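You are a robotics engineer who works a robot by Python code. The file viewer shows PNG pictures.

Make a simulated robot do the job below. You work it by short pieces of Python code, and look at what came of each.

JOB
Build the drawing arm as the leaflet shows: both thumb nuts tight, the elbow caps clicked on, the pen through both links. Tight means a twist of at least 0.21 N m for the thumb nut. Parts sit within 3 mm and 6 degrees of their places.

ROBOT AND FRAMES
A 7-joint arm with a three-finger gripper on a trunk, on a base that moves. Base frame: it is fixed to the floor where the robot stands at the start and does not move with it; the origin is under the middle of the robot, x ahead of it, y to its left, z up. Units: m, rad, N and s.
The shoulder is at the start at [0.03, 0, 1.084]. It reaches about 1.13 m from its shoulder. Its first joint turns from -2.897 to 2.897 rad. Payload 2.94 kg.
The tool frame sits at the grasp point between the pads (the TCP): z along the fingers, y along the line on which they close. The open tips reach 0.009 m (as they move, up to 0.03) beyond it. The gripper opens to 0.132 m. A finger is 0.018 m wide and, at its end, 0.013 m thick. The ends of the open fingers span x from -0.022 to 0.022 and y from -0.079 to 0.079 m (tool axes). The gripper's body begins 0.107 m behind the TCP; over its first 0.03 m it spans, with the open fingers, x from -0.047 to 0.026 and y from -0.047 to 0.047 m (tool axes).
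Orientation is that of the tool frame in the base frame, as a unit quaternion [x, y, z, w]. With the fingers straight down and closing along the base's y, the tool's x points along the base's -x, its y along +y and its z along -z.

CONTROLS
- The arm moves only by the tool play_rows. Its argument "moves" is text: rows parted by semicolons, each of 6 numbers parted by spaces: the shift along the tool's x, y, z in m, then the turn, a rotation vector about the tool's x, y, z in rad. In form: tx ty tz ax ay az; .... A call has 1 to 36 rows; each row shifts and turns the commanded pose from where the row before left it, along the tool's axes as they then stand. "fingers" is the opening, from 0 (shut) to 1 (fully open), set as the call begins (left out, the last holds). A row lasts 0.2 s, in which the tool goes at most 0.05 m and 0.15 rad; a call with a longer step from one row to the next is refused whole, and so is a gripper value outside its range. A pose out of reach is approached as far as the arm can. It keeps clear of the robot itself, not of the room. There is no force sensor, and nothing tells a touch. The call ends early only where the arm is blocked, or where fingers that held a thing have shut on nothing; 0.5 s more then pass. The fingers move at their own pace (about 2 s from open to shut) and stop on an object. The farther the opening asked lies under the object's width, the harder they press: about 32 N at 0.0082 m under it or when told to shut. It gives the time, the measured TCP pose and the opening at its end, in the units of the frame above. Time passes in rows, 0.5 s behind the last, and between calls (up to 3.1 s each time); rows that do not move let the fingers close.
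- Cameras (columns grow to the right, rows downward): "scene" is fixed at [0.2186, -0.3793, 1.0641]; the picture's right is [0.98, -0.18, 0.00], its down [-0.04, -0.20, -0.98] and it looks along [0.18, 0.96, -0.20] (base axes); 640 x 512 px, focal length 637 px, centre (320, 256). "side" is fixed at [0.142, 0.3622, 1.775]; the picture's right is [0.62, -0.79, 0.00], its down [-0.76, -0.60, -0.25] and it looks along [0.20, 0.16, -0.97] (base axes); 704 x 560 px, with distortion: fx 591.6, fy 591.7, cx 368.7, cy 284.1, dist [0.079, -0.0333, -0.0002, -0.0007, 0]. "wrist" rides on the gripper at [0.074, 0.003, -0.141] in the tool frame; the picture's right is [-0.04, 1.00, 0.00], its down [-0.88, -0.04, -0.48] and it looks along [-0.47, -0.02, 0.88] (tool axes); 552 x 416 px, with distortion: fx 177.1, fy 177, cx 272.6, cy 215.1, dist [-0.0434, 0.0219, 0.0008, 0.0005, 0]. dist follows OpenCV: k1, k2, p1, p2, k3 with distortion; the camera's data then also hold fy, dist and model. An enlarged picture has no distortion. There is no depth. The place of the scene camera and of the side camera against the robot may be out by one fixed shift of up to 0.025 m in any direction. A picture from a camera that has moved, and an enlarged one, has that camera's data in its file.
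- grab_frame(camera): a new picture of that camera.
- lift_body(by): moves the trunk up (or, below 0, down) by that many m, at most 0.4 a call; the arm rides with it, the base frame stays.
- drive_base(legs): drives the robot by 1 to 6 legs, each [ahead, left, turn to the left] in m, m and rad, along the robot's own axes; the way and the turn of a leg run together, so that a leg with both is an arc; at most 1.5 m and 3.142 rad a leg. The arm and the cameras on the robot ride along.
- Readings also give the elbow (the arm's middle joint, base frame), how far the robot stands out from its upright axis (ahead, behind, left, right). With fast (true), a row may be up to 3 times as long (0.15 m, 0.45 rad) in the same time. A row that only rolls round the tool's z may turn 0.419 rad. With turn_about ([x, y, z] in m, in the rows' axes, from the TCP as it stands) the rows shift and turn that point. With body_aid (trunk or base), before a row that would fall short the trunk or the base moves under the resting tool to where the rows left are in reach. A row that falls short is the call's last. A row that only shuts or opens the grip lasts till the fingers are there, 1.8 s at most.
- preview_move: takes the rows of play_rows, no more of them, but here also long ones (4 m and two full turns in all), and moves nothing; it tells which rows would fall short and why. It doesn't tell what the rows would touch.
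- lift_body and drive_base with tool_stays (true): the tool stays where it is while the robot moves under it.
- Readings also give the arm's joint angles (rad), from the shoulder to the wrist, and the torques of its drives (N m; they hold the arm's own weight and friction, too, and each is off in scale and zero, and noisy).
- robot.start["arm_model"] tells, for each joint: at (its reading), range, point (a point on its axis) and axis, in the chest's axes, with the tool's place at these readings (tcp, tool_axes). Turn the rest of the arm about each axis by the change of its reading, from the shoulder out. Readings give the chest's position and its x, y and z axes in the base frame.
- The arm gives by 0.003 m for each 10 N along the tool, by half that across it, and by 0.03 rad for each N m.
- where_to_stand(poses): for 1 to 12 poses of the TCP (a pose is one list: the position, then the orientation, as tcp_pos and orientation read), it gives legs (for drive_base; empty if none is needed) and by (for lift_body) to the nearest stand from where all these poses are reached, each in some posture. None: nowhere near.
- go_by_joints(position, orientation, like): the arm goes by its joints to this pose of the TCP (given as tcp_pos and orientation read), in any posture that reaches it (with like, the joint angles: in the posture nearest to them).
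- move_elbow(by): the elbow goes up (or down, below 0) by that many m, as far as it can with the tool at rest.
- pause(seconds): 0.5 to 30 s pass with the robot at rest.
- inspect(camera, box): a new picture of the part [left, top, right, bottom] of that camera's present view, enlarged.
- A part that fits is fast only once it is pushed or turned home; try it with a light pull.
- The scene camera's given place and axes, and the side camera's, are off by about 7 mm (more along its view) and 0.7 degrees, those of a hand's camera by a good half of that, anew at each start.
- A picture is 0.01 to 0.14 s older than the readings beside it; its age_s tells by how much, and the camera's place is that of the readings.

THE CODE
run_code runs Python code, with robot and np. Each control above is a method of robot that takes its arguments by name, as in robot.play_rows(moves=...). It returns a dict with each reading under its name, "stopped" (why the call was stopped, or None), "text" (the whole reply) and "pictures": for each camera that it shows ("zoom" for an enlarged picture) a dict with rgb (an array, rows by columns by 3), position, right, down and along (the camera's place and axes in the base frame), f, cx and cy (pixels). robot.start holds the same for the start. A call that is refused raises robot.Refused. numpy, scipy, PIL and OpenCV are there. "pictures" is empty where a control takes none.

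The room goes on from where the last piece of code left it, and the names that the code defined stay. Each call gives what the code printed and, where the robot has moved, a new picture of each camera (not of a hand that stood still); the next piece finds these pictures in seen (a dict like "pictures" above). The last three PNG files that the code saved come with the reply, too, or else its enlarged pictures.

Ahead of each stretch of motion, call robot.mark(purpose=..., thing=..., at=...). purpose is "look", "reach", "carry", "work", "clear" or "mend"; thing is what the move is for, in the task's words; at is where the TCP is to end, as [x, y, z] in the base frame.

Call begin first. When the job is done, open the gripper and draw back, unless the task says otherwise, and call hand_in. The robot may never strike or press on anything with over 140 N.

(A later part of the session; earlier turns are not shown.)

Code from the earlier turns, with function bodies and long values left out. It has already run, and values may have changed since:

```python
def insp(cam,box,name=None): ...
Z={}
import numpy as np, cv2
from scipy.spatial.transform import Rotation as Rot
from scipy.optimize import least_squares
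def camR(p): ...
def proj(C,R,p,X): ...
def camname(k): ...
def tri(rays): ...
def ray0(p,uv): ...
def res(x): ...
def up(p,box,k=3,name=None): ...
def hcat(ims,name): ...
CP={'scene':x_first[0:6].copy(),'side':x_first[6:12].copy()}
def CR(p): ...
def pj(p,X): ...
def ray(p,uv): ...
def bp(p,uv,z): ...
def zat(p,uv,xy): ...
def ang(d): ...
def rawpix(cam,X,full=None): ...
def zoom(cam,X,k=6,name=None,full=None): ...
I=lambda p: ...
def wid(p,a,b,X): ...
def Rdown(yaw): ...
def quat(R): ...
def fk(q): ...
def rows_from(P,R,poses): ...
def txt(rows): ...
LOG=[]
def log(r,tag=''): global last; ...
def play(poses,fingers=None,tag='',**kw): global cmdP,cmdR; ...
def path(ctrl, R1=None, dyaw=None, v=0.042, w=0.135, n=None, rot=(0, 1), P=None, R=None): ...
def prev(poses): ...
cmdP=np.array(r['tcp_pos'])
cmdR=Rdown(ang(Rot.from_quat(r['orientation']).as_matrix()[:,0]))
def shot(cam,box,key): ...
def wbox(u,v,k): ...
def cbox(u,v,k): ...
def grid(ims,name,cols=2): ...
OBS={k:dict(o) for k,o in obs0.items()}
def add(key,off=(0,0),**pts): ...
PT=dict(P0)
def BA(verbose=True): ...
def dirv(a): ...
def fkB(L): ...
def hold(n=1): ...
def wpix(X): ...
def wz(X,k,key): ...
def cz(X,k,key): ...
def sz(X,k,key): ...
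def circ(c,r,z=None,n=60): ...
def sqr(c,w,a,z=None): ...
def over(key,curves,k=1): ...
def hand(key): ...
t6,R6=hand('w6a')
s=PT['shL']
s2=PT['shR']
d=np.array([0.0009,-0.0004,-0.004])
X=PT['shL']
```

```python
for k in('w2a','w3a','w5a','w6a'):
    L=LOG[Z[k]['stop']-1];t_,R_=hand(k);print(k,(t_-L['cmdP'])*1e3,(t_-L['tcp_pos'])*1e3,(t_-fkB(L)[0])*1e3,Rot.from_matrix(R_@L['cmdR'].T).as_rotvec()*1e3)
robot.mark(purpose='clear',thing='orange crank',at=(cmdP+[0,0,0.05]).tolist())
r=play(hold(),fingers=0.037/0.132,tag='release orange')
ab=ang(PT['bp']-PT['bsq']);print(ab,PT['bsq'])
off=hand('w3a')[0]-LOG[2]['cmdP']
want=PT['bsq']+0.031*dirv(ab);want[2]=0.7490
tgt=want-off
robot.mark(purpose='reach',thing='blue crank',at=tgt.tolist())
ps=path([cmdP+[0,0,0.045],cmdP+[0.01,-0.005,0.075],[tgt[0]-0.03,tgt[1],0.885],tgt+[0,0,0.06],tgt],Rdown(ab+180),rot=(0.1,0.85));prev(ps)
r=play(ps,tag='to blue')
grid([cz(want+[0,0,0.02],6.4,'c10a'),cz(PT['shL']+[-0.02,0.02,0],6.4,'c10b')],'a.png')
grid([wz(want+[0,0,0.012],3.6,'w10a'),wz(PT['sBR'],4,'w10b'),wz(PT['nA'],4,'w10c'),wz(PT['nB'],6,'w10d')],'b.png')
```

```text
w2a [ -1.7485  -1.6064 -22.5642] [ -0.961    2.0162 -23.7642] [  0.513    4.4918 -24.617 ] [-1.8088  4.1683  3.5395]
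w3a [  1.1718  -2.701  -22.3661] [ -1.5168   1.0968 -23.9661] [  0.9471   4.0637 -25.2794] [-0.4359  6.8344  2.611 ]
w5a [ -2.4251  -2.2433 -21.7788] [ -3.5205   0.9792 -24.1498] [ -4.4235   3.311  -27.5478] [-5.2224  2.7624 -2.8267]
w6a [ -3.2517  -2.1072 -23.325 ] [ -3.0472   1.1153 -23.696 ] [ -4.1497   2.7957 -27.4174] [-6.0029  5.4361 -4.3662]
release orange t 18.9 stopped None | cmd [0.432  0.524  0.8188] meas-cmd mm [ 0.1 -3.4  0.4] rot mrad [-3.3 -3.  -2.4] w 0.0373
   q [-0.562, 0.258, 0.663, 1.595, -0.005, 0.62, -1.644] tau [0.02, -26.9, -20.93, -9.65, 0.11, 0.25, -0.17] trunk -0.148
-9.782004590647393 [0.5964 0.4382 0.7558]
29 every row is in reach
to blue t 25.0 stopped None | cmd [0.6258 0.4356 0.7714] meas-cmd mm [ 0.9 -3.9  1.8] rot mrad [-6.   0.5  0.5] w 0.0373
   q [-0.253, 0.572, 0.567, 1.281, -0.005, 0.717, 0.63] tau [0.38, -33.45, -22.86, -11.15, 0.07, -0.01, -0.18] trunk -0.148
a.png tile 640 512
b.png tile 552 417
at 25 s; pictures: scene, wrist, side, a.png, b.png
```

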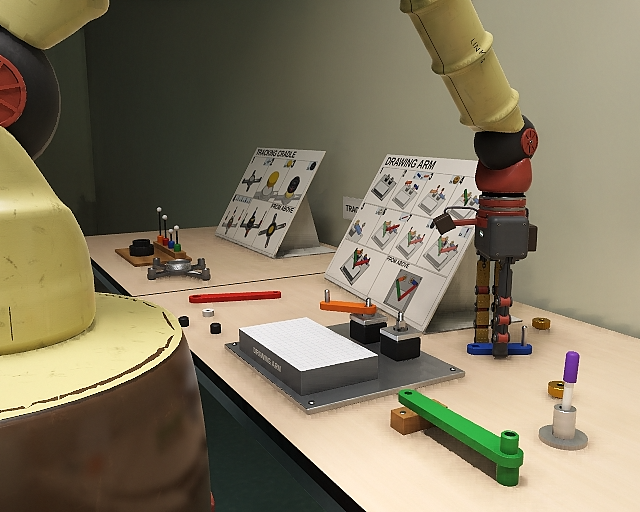

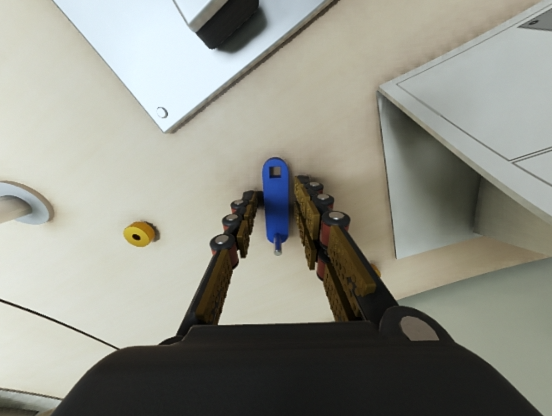

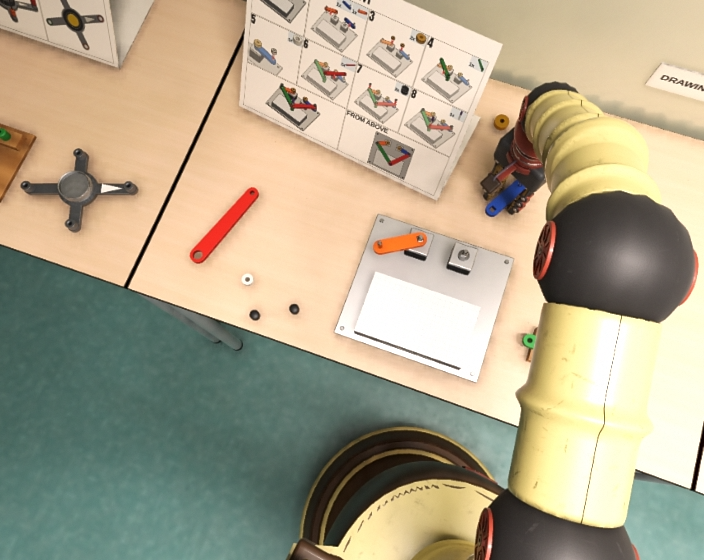

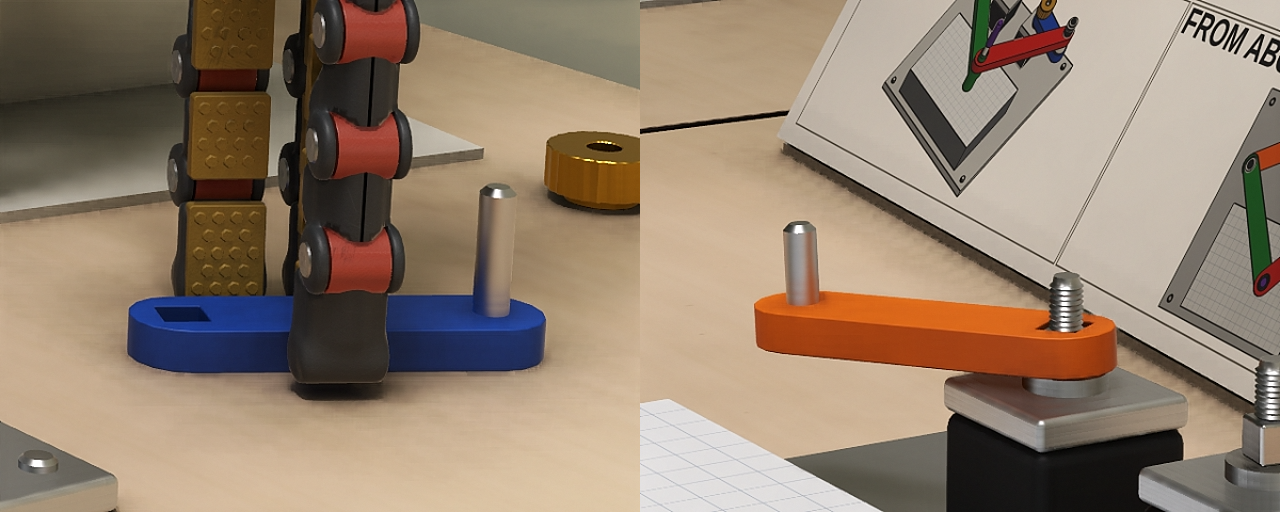

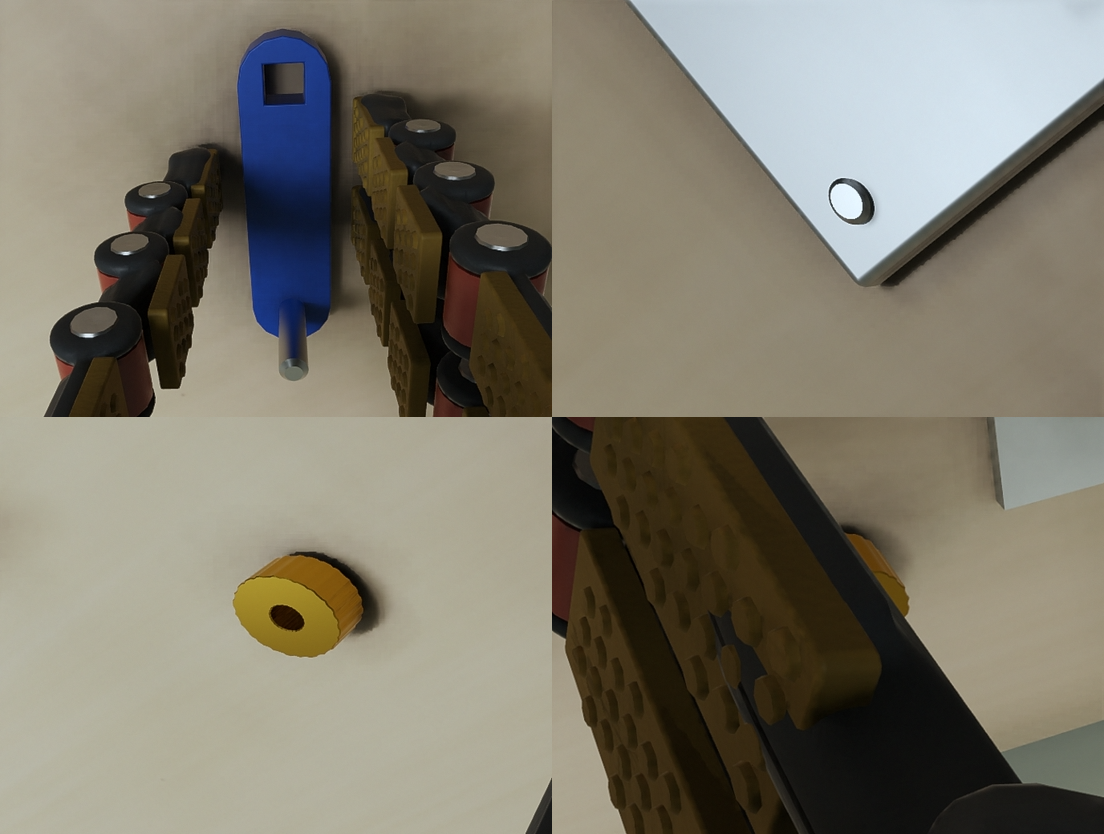

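```python
add('w10a',bsq=(283.7,83.3),bp=(293.5,373));add('w10b',(552,0),sBR=(847,201.5));add('w10c',(0,417),nA=(286.5,618))
BA(False)
t10,R10=hand('w10a');print('tip',t10,t10-cmdP,R10.T@(PT['bsq']-t10))
dz=0.7478-t10[2];assert -0.004<dz<0.001
dy=(R10.T@((PT['bsq']+PT['bp'])/2-t10))[1];print(dy)
r=play([(cmdP+[0,0,dz]+cmdR[:,1]*dy,cmdR)]*4,fingers=0.0,tag='close blue')
assert 0.018<r['gripper_width']<0.027
hT=np.array([(R10.T@(PT['bsq']-t10))[0],-0.0002,-0.008])
R1=Rdown(180-81.9)
want=np.r_[PT['shR'][:2],0.8185+0.010+0.005]
tgt=want-R1@hT-np.array([0.000,-0.003,-0.0225])
robot.mark(purpose='carry',thing='blue crank',at=(tgt-[0,0,0.028]).tolist())
ps=path([cmdP+[0,0,0.10],tgt+[0,0,0.035],tgt],R1,rot=(0.08,0.9));prev(ps)
r=play(ps,tag='blue over shaft')
X=PT['shR']
grid([cz(X+[0.005,-0.02,0.012],6.4,'c12a'),wz(X,12,'w12d')],'a.png')
grid([wz(PT['shL']+[-0.02,0.02,0],3.6,'w12b'),wz((PT['pFL']+PT['pBL'])/2,2.6,'w12c'),wz(X+[0.004,-0.036,0],3.6,'w12a'),wz((PT['pBR']+PT['pFR'])/2,3.6,'w12e')],'b.png')
sz(X,5,'s12').save('c.png')
```

```text
res c_base pBR [0.8 1.3]
  res w0_base sFR [0.1 1.3]
  res w0_base sBL [0.1 1.5]
  res w0_r bsq [ 0.5 -1.6]
  res w2a sBR [0.1 1.5]
  res w2b shR [-1.5  1.1]
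  res w2d pen [-0.9  2.6]
  res w3a op [0.1 2.3]
  res w5e op_5 [0.4 1.6]
  res c5a osq_5 [-1.9 -0.3]
rms 0.8271894700800807
tip [0.6244 0.4337 0.7488] [-0.0014 -0.0019 -0.0226] [ 0.0289  0.0001 -0.0064]
0.00012515415638112245
close blue t 25.9 stopped None | cmd [0.6258 0.4357 0.7704] meas-cmd mm [ 0.4 -3.9  1.8] rot mrad [-6.   0.5  0.5] w 0.024
   q [-0.253, 0.574, 0.567, 1.279, -0.005, 0.717, 0.63] tau [-0.23, -34.09, -22.45, -10.99, 0.01, 0.02, -0.15] trunk -0.148
14 every row is in reach
blue over shaft t 29.1 stopped None | cmd [0.4824 0.4001 0.848 ] meas-cmd mm [ 0.5 -3.7  0.6] rot mrad [-4.1 -1.7 -1.3] w 0.024
   q [-0.314, 0.148, 0.663, 1.693, -0.003, 0.632, 1.946] tau [0.12, -24.5, -20.24, -9.98, 0.07, 0.01, -0.15] trunk -0.148
a.png tile 640 512
b.png tile 552 417
at 29 s; pictures: scene, wrist, side, a.png, b.png, c.png
```

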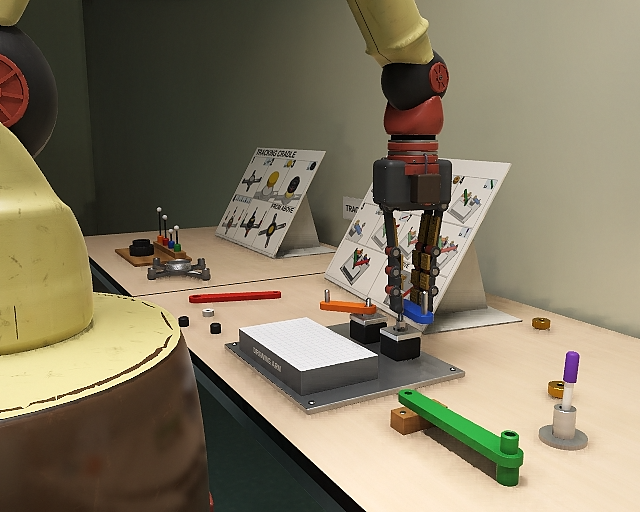

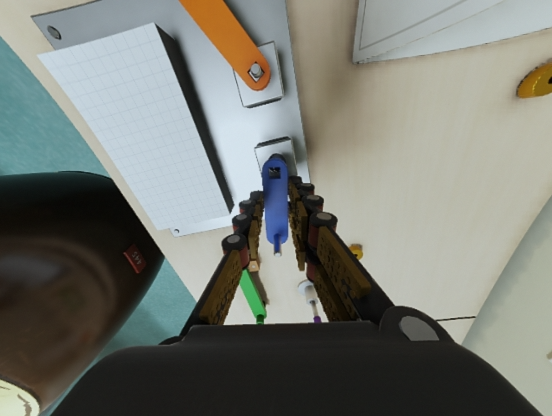

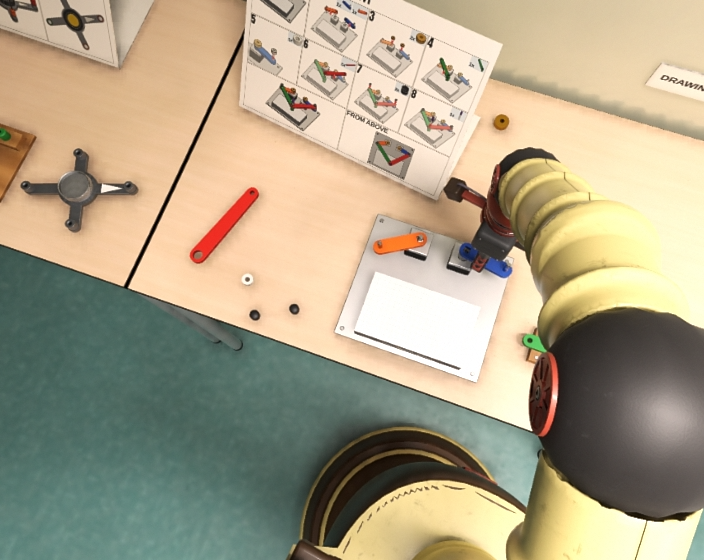

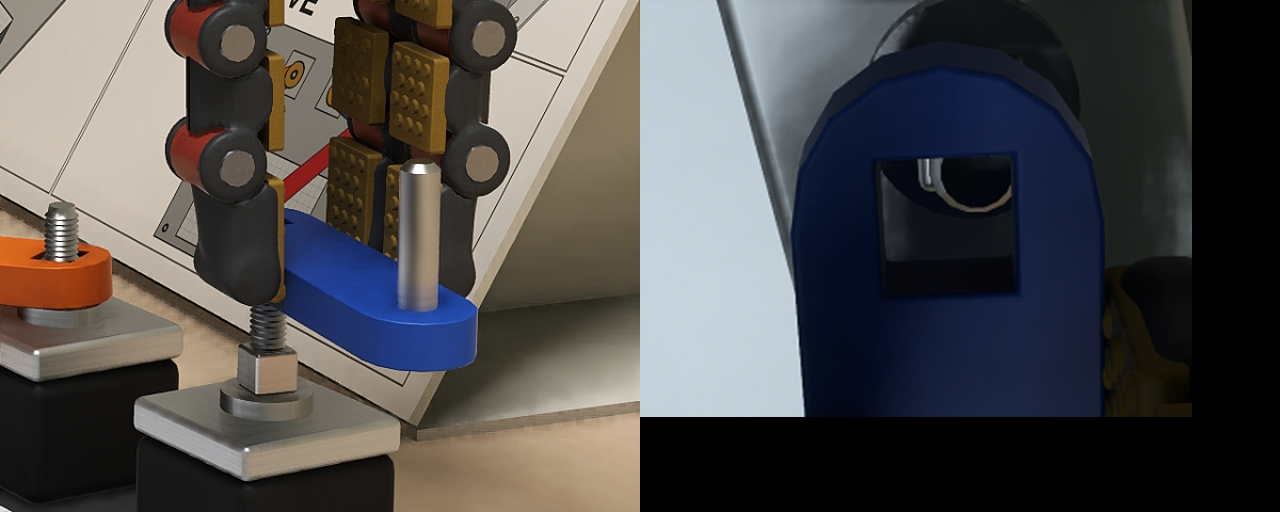

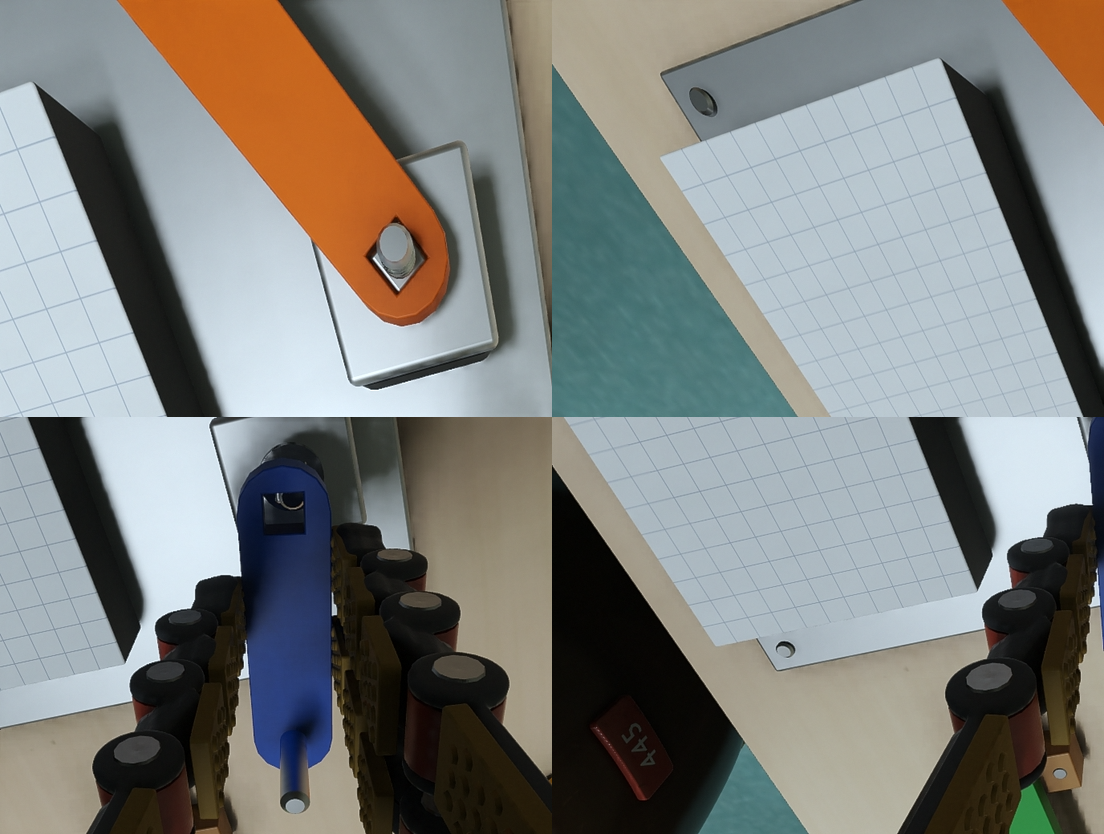

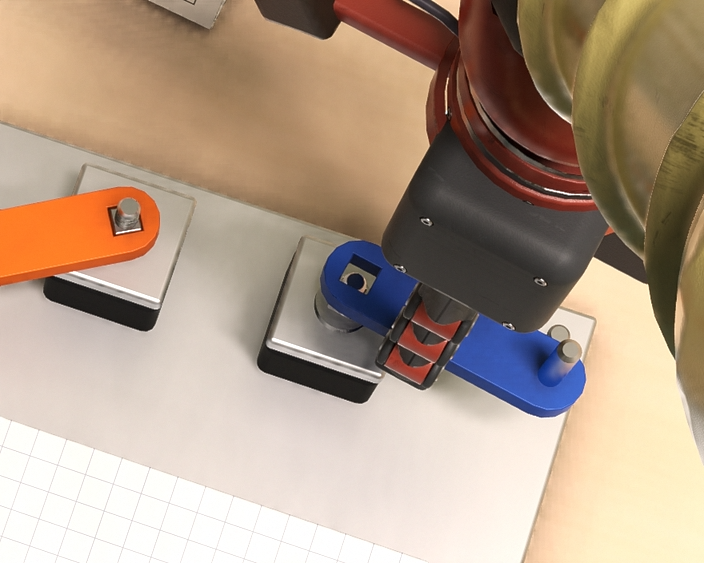

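```python
add('w12d',(640,0),bsq_12=(948.3,225.3),shR=(972,168));add('w12b',shL=(394.5,241),pBL=(33.5,81.5));add('w12c',(552,0),pFL=(660.5,156.5))
add('w12a',(0,417),bp_12=(295,805.5),pBR=(125.5,663));add('w12e',(552,417),pFR=(716,646.5),sFR=(783.5,651))
add('c12a',bp_12=(421,161));add('s12',bsq_12=(359,274.3),bp_12=(570,349))
def rep(k):
    L=LOG[Z[k]['stop']-1];t_,R_=hand(k);print(k,'tip',t_,'-cmd',((t_-L['cmdP'])*1e3).round(1),'-read',((t_-L['tcp_pos'])*1e3).round(1),'rot',(Rot.from_matrix(R_@L['cmdR'].T).as_rotvec()*1e3).round(1));return t_,R_
BA(False);t_,R_=rep('w12a')
print(PT['bsq_12'],PT['shR'],PT['bp_12'],ang(PT['bp_12']-PT['bsq_12']),R_.T@(PT['bsq_12']-t_),ang(PT['shR']-PT['shL']),ang(PT['sFR']-PT['sFL']))
```

```text
res c_base pBR [0.8 1.4]
  res w0_base sBL [0.1 1.5]
  res w0_r bsq [ 0.6 -1.6]
  res w2a sBR [0.1 1.5]
  res w2b shR [-1.4  0.7]
  res w2d pen [-1.   2.6]
  res w3a op [0.  2.3]
  res w5e op_5 [0.4 1.6]
  res c5a osq_5 [-2.  -0.3]
  res w6b shR [1.1 1.8]
  res w6c pFR [ 0.3 -1.4]
  res s12 bsq_12 [ 1.5 -0.2]
rms 0.8531109086644546
w12a tip [0.4807 0.3972 0.8254] -cmd [ -1.7  -3.  -22.6] -read [ -2.2   0.8 -23.2] rot [2.3 0.6 0.9]
[0.4764 0.4255 0.8333] [0.4786 0.4264 0.8183] [0.4863 0.3566 0.8634] -81.8333685679467 [ 0.0287 -0.0001 -0.0079] -71.39728725309399 -71.19152344090638
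at 29 s; pictures: none, as the robot has not moved
```

```python
d=np.array([0.0024,0.0009,-0.0158])
r=play(path([cmdP+[d[0],d[1],-0.001],cmdP+[d[0],d[1],-0.005],cmdP+d],v=0.005),tag='lower blue')
print('fk move',fkB(LOG[-1])[0]-fkB(LOG[-2])[0])
X=PT['shR']
grid([cz(X+[0.005,-0.02,0.012],6.4,'c13a'),wz(X,12,'w13d')],'a.png')
sz(X+[0.005,-0.033,0.012],10,'s13').save('b.png')
print(Z['w13d']['position']-Z['w12d']['position'])
```

```text
lower blue t 30.7 stopped None | cmd [0.4848 0.401  0.8322] meas-cmd mm [ 1.9 -1.3  1.7] rot mrad [-4.1 -1.7 -1.3] w 0.024
   q [-0.312, 0.18, 0.675, 1.676, -0.003, 0.607, 1.946] tau [-0.23, -24.89, -20.28, -10.19, -0.02, -0.02, -0.08] trunk -0.148
fk move [ 0.0035  0.0008 -0.0173]
a.png tile 640 512
[ 0.003   0.0003 -0.0166]
at 31 s; pictures: scene, wrist, side, a.png, b.png
```

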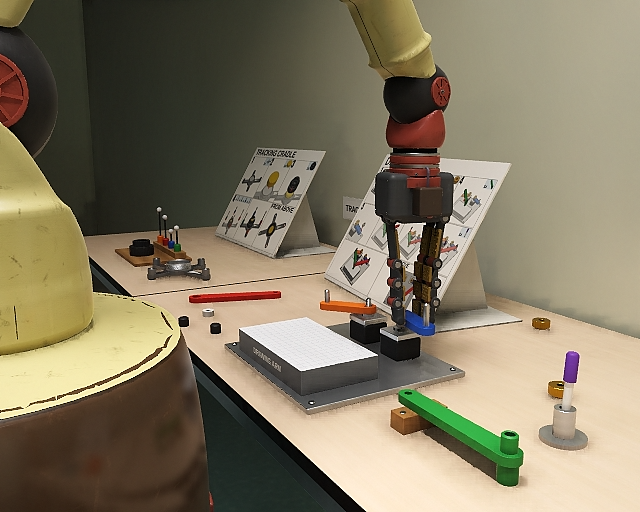

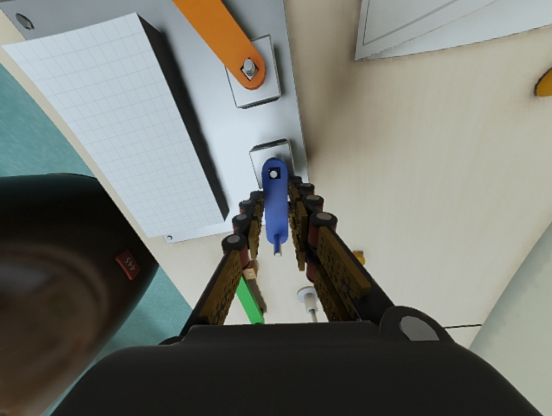

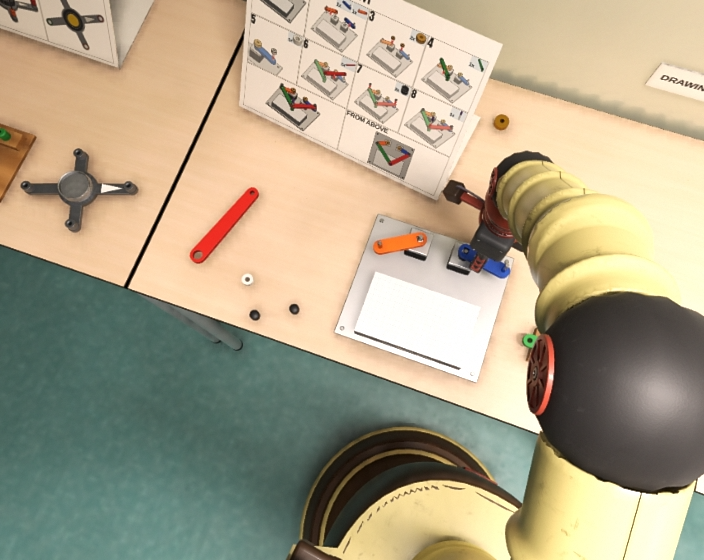

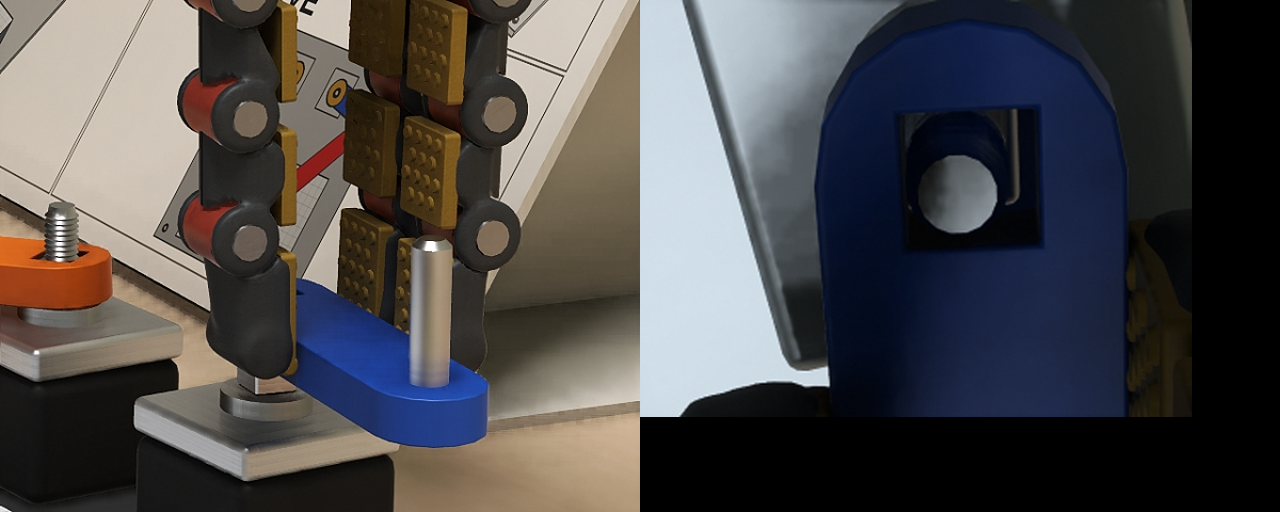

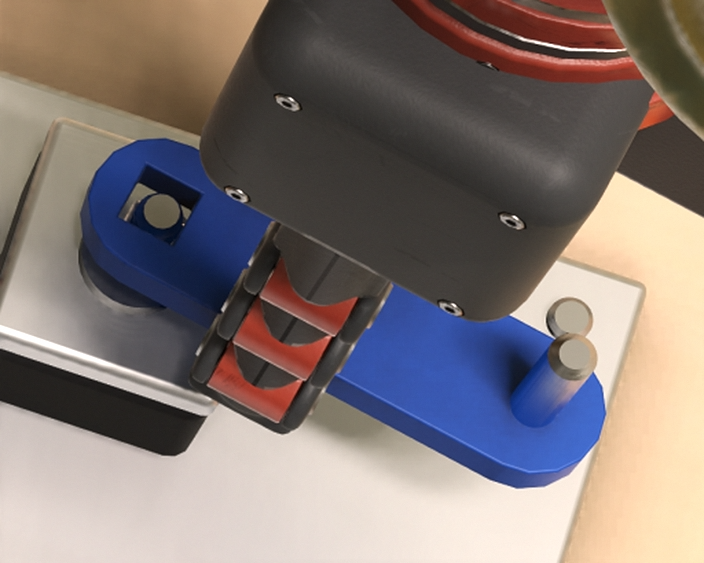

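```python
d=cmdR@np.array([-0.00075,-0.00095,0.0008])
r=play([(cmdP+d*0.6,cmdR),(cmdP+d,cmdR)],tag='centre blue')
print('fk move',fkB(LOG[-1])[0]-fkB(LOG[-2])[0],d)
grid([cz(X+[0.005,-0.02,0.012],6.4,'c14a'),wz(X,12,'w14d')],'a.png')
print(Z['w14d']['position']-Z['w13d']['position'])
```

```text
centre blue t 31.2 stopped None | cmd [0.4839 0.4002 0.8314] meas-cmd mm [ 0.8 -2.1  2.6] rot mrad [-4.1 -1.7 -1.3] w 0.024
   q [-0.312, 0.176, 0.675, 1.679, -0.003, 0.606, 1.944] tau [-0.19, -24.33, -20.54, -10.29, -0.02, 0.15, -0.06] trunk -0.148
fk move [-0.0005 -0.0002  0.0013] [-0.0008 -0.0009 -0.0008]
a.png tile 640 512
[-0.0007  0.0002  0.0007]
at 31 s; pictures: scene, wrist, side, a.png
```

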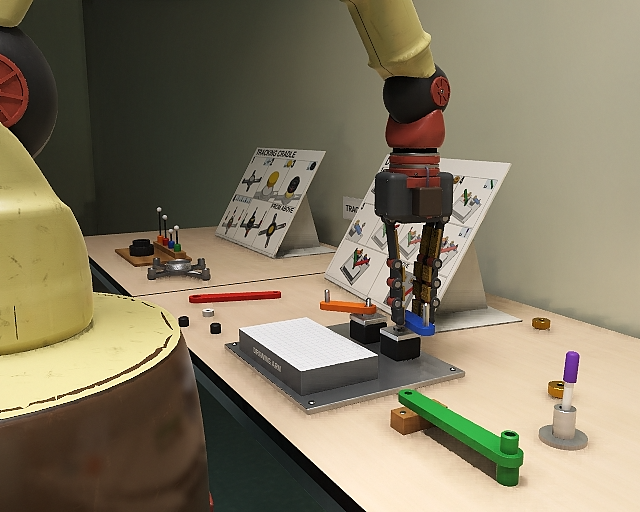

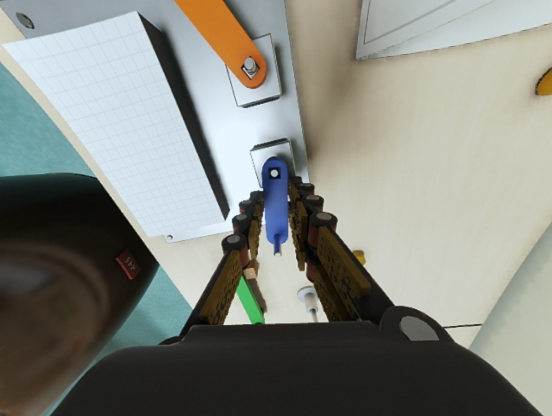

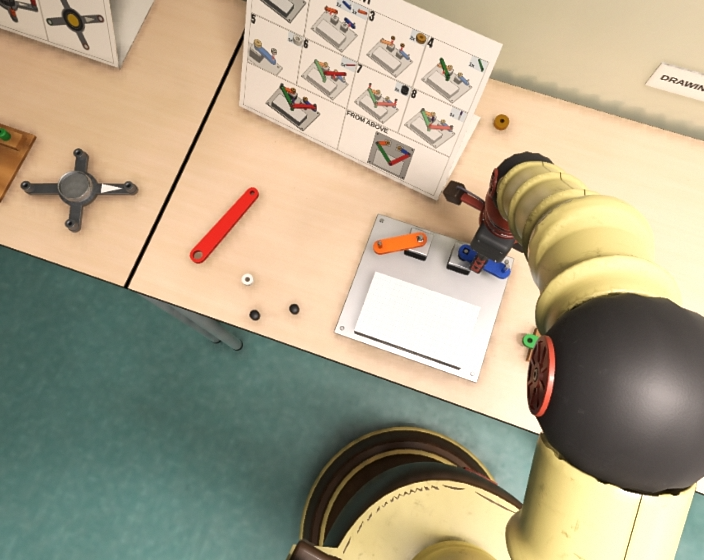

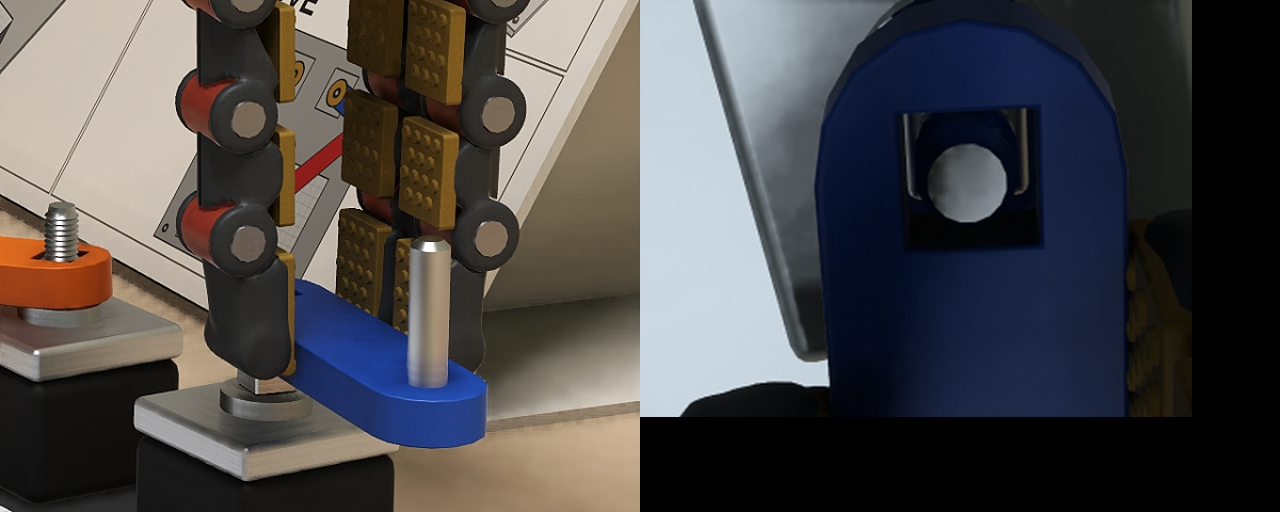

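```python
d=cmdR@np.array([0.0001,-0.0002,0.0045])
r=play([(cmdP+d*f,cmdR) for f in(0.35,0.7,1)],tag='engage blue')
print('fk move',fkB(LOG[-1])[0]-fkB(LOG[-2])[0],d)
grid([cz(X+[0.005,-0.02,0.012],6.4,'c15a'),wz(X,12,'w15d')],'a.png')
print(Z['w15d']['position']-Z['w14d']['position'])
```

```text
engage blue t 32.1 stopped None | cmd [0.4837 0.4002 0.8269] meas-cmd mm [ 1.4 -3.9  3.1] rot mrad [-1.3 -1.5 -1.3] w 0.024
   q [-0.312, 0.182, 0.681, 1.679, -0.003, 0.595, 1.946] tau [-0.9, -24.47, -19.72, -8.89, 0.04, 0.45, -0.15] trunk -0.148
fk move [-0.0011 -0.0007 -0.0059] [-0.0002  0.0001 -0.0045]
a.png tile 640 512
[-0.0001 -0.0006 -0.0052]
at 32 s; pictures: scene, wrist, side, a.png
```

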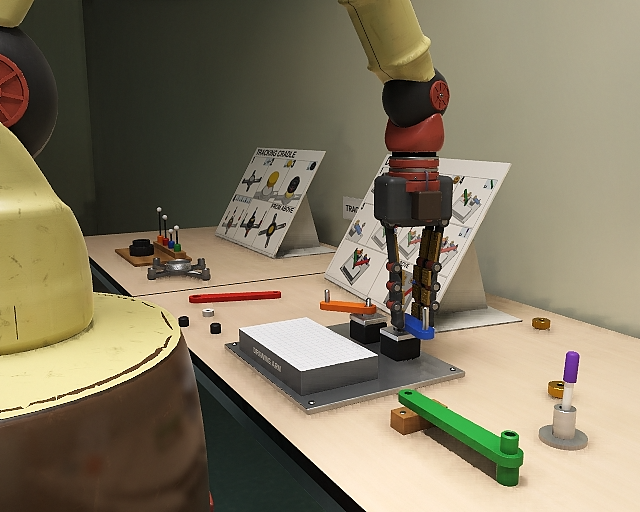

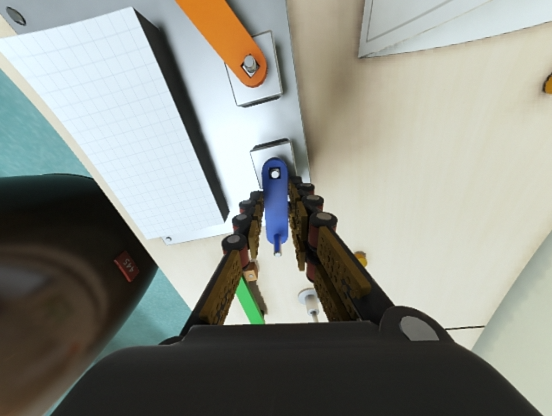

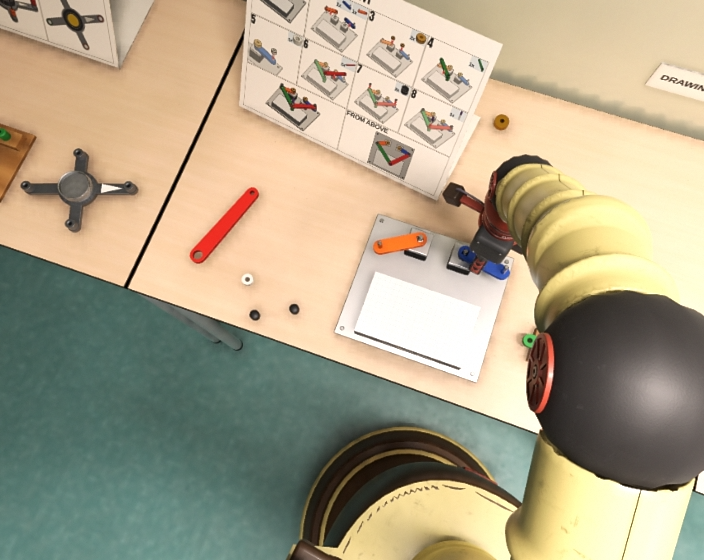

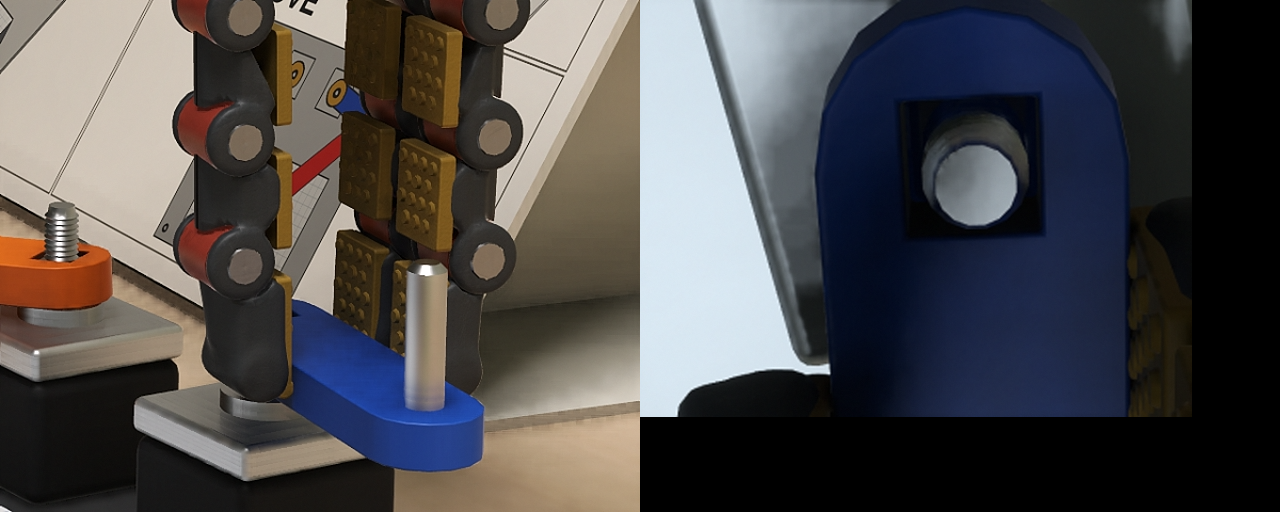

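```python
r=play(path([cmdP+[0.0003,0.0002,-0.007]],v=0.004),tag='seat blue')
print('fk move',fkB(LOG[-1])[0]-fkB(LOG[-2])[0])
grid([cz(X+[0.005,-0.02,0.012],6.4,'c16a'),wz(X,12,'w16d')],'a.png')
print(Z['w16d']['position']-Z['w15d']['position'])
```

```text
seat blue t 32.7 stopped None | cmd [0.484  0.4004 0.8199] meas-cmd mm [-0.1 -2.7  1.5] rot mrad [-1.5  1.3 -1.3] w 0.024
   q [-0.312, 0.192, 0.688, 1.676, -0.003, 0.583, 1.946] tau [-0.74, -25.11, -19.43, -8.33, -0.1, 0.56, -0.1] trunk -0.148
fk move [-0.0006 -0.0003 -0.0077]
a.png tile 640 512
[ 0.0006 -0.0005 -0.0078]
at 33 s; pictures: scene, wrist, side, a.png
```

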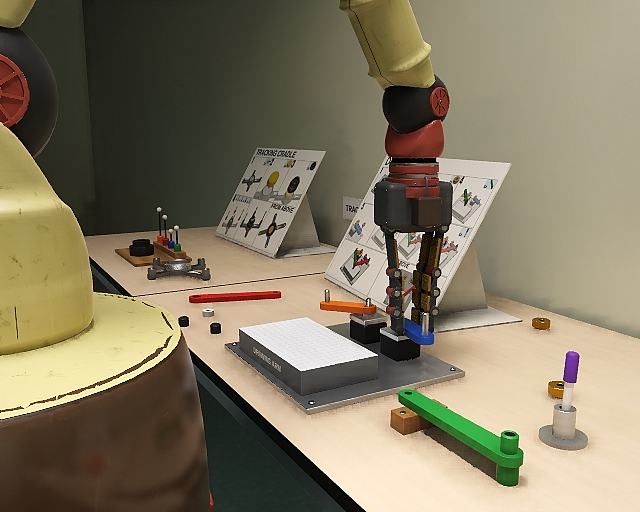

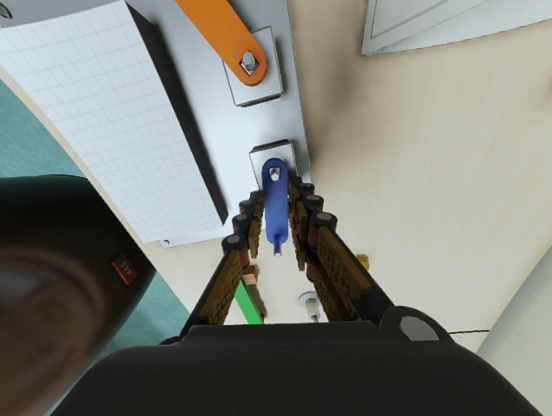

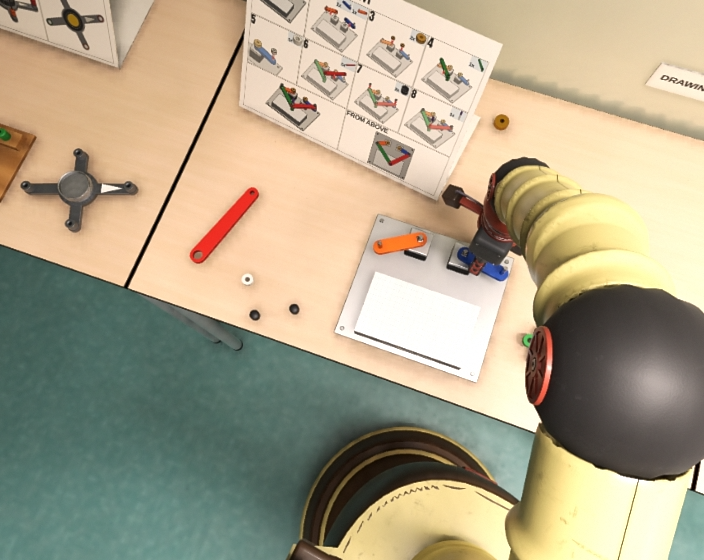

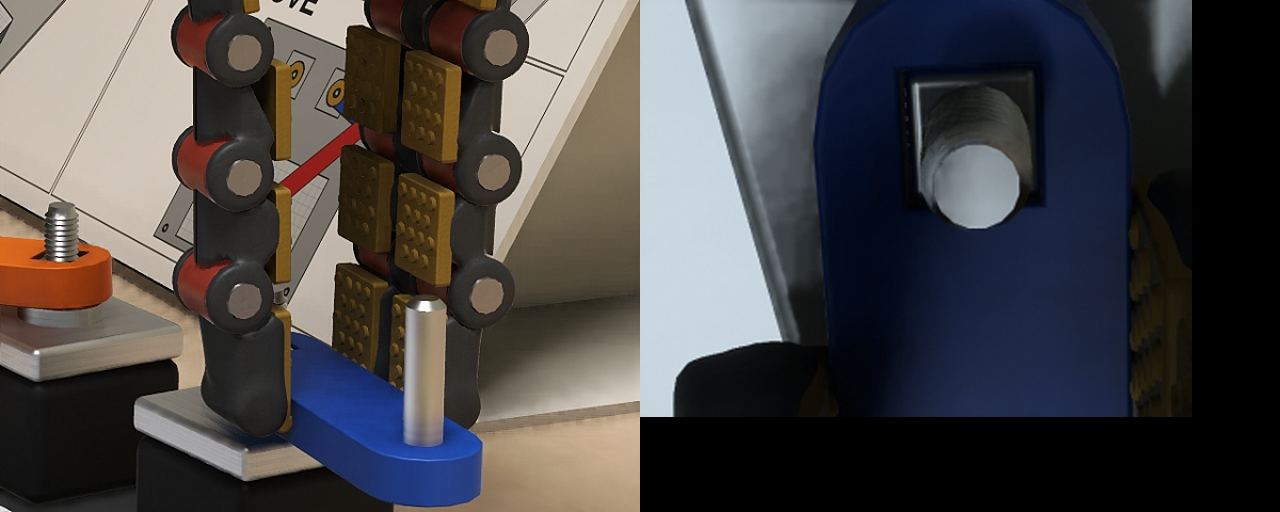

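```python
robot.mark(purpose='clear',thing='blue crank',at=(cmdP+[0,0,0.06]).tolist())
r=play(hold(),fingers=0.042/0.132,tag='release blue')
OFF=np.array([-0.0013,-0.0022,-0.0226])
want=PT['nA'].copy();want[2]=0.7490
tgt=want-OFF
robot.mark(purpose='reach',thing='thumb nut',at=tgt.tolist())
ps=path([cmdP+[0,0,0.055],cmdP+[0.005,-0.003,0.075],[tgt[0]-0.02,tgt[1]+0.02,0.885],tgt+[0,0,0.05],tgt],Rdown(235),rot=(0.12,0.92));prev(ps)
r=play(ps,tag='to nut A')
grid([cz(want+[0,0,0.02],6.4,'c18a'),cz(PT['shR']+[0,-0.02,0],6.4,'c18b')],'a.png')
grid([wz(want+[0,0,0.012],6,'w18a'),wz(PT['sBR'],4,'w18b'),wz(PT['gh'],4,'w18c'),wz(PT['nB'],6,'w18d')],'b.png')
```

```text
release blue t 33.7 stopped None | cmd [0.484  0.4004 0.8199] meas-cmd mm [-0.  -3.2  2.3] rot mrad [-2.8 -0.2 -1.3] w 0.0421
   q [-0.312, 0.192, 0.688, 1.676, -0.005, 0.585, 1.948] tau [-0.5, -24.35, -20.28, -9.93, -0.04, 0.13, -0.1] trunk -0.148
25 every row is in reach
to nut A t 39.1 stopped None | cmd [0.6339 0.278  0.7716] meas-cmd mm [ 0.5 -2.6  1.8] rot mrad [-1.8 -0.9 -2.2] w 0.0421
   q [-0.01, 0.469, 0.62, 1.403, -0.002, 0.642, -0.745] tau [-0.22, -31.66, -22.01, -10.05, 0.07, 0.07, -0.09] trunk -0.148
a.png tile 640 512
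b.png tile 552 417
at 39 s; pictures: scene, wrist, side, a.png, b.png
```

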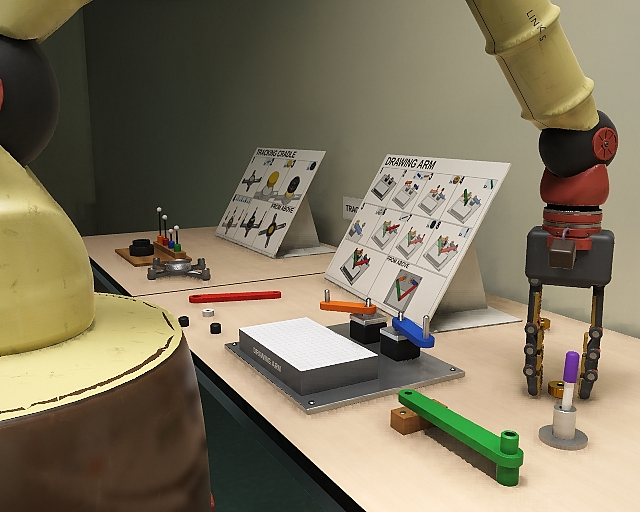

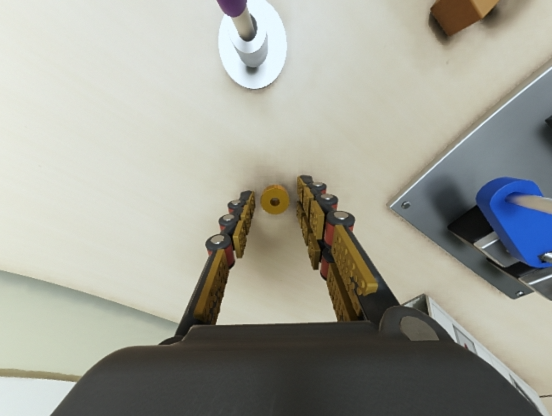

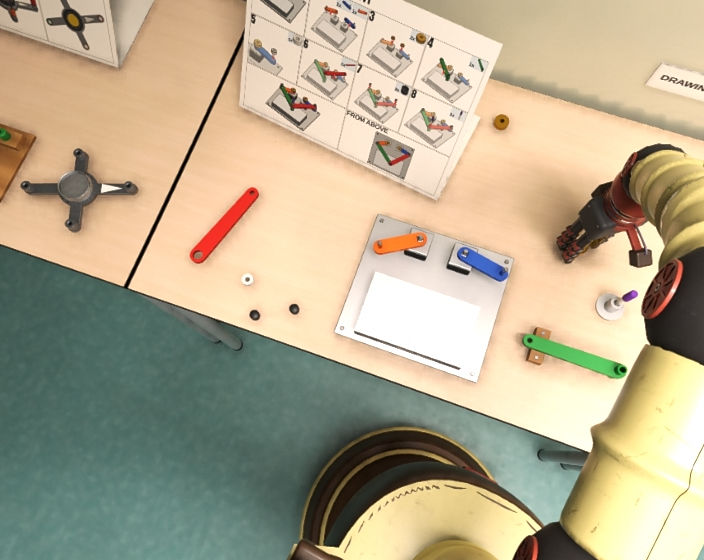

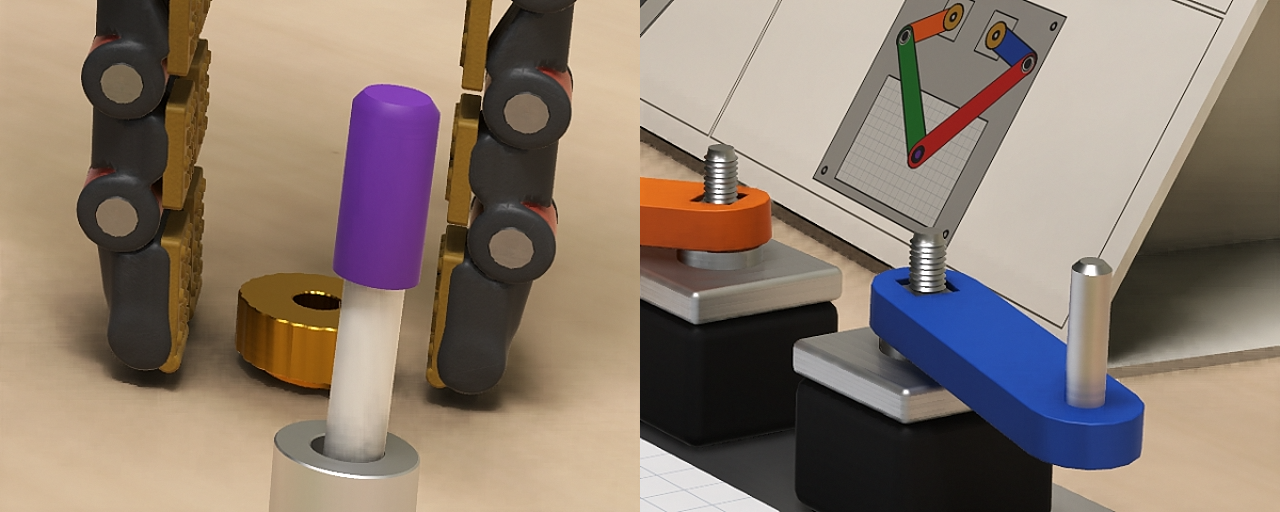

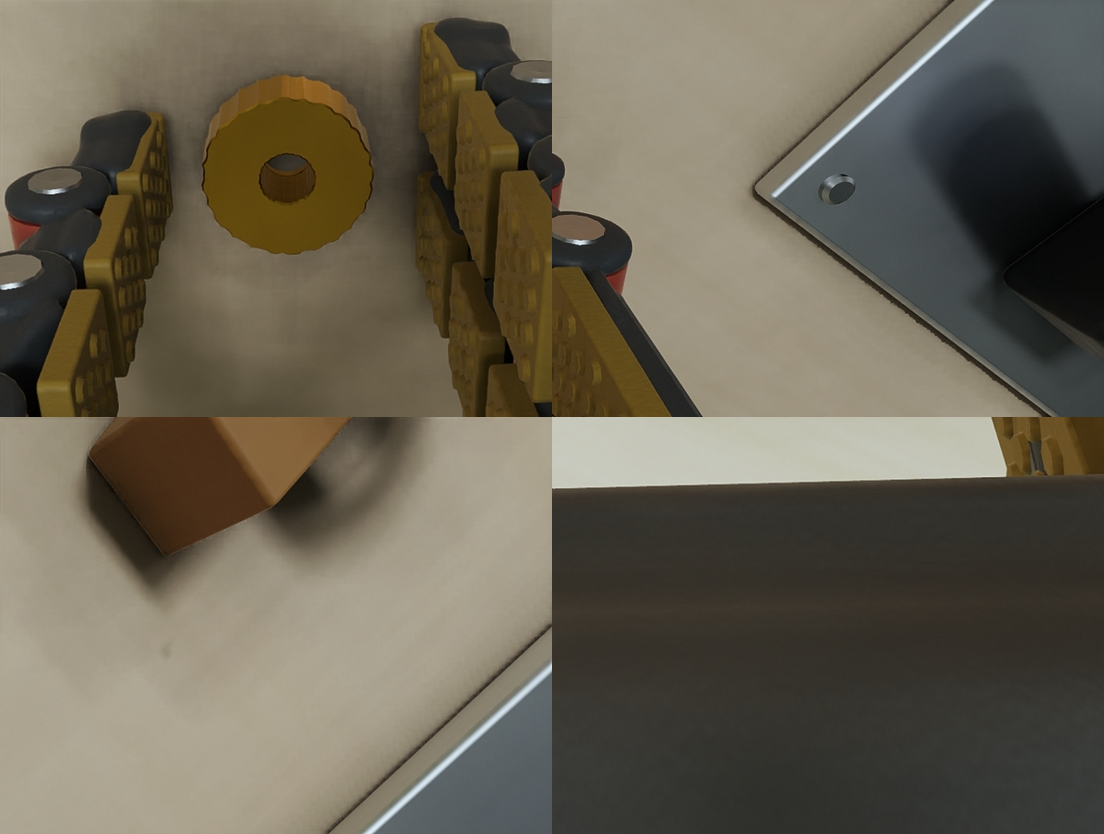

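```python
WROT=np.mean([CP[c][3:] for c in('w2','w3','w5','w6','w12')],0);print(WROT,np.std([CP[c][3:] for c in('w2','w3','w5','w6','w12')],0))
def loc(stop=None):
    stop=stop or len(LOG);cam='w%d'%stop
    ks=[k for k in OBS if Z[k].get('stop')==stop]
    new=sorted({n for k in ks for n in OBS[k] if (n not in PT or n.endswith('_%d'%stop)) and len({Z[j]['cam'] for j in ks if n in OBS[j]})>1})
    CP[cam][3:]=WROT
    X0=[tri([ray(Z[k],OBS[k][n]) for k in ks if n in OBS[k]]) for n in new]
    def res(x,rp=False):
        CP[cam]=x[:6].copy();PT.update(zip(new,x[6:].reshape(-1,3)));r=[(x[3:6]-WROT)/0.0013,x[:3]/0.02]
        for k in ks:
            for n,uv in OBS[k].items():
                if n in PT:
                    e=pj(Z[k],PT[n])[0]-uv;dist=np.linalg.norm(PT[n]-CR(Z[k])[0]);sg=np.hypot(0.7,0.00012*Z[k]['f']/dist);r.append(e/sg)
                    if rp and np.abs(e).max()>1.3*sg:print('  res',k,n,e.round(1))
        return np.concatenate(r)
    s=least_squares(res,np.r_[CP[cam],np.ravel(X0)],x_scale=0.01);res(s.x,True)
    t_,R_=rep([k for k in ks if Z[k]['cam']==cam][0])
    for n in new:print('  ',n,PT[n],'in hand',R_.T@(PT[n]-t_))
    return t_,R_
add('w18a',nA=(287.5,177),F1_18=(532.5,72.5),T1_18=(54.5,180.5));add('w18b',(552,0),sBR=(840.5,191.5));add('c18a',F1_18=(116,216),T1_18=(511,248))
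t_,R_=loc();print(R_.T@(PT['nA']-t_))
sz((PT['shL']+PT['shR'])/2,4.5,'s18').save('a.png')
```

```text
[-0.0063 -0.001   0.0001] [0.0015 0.0014 0.0014]
  res w18a nA [-2.4  0.4]
  res w18a F1_18 [2.7 0.2]
  res c18a F1_18 [2.4 0.8]
w18a tip [0.6321 0.2775 0.7496] -cmd [ -1.8  -0.5 -22. ] -read [ -2.3   2.1 -23.8] rot [-1.9  0.8 -1.7]
   F1_18 [0.5911 0.2769 0.7789] in hand [ 0.0241  0.0332 -0.0293]
   T1_18 [0.6537 0.249  0.779 ] in hand [ 0.0109 -0.034  -0.0294]
[ 0.0011 -0.0014 -0.0099]
at 39 s; pictures: a.png
```

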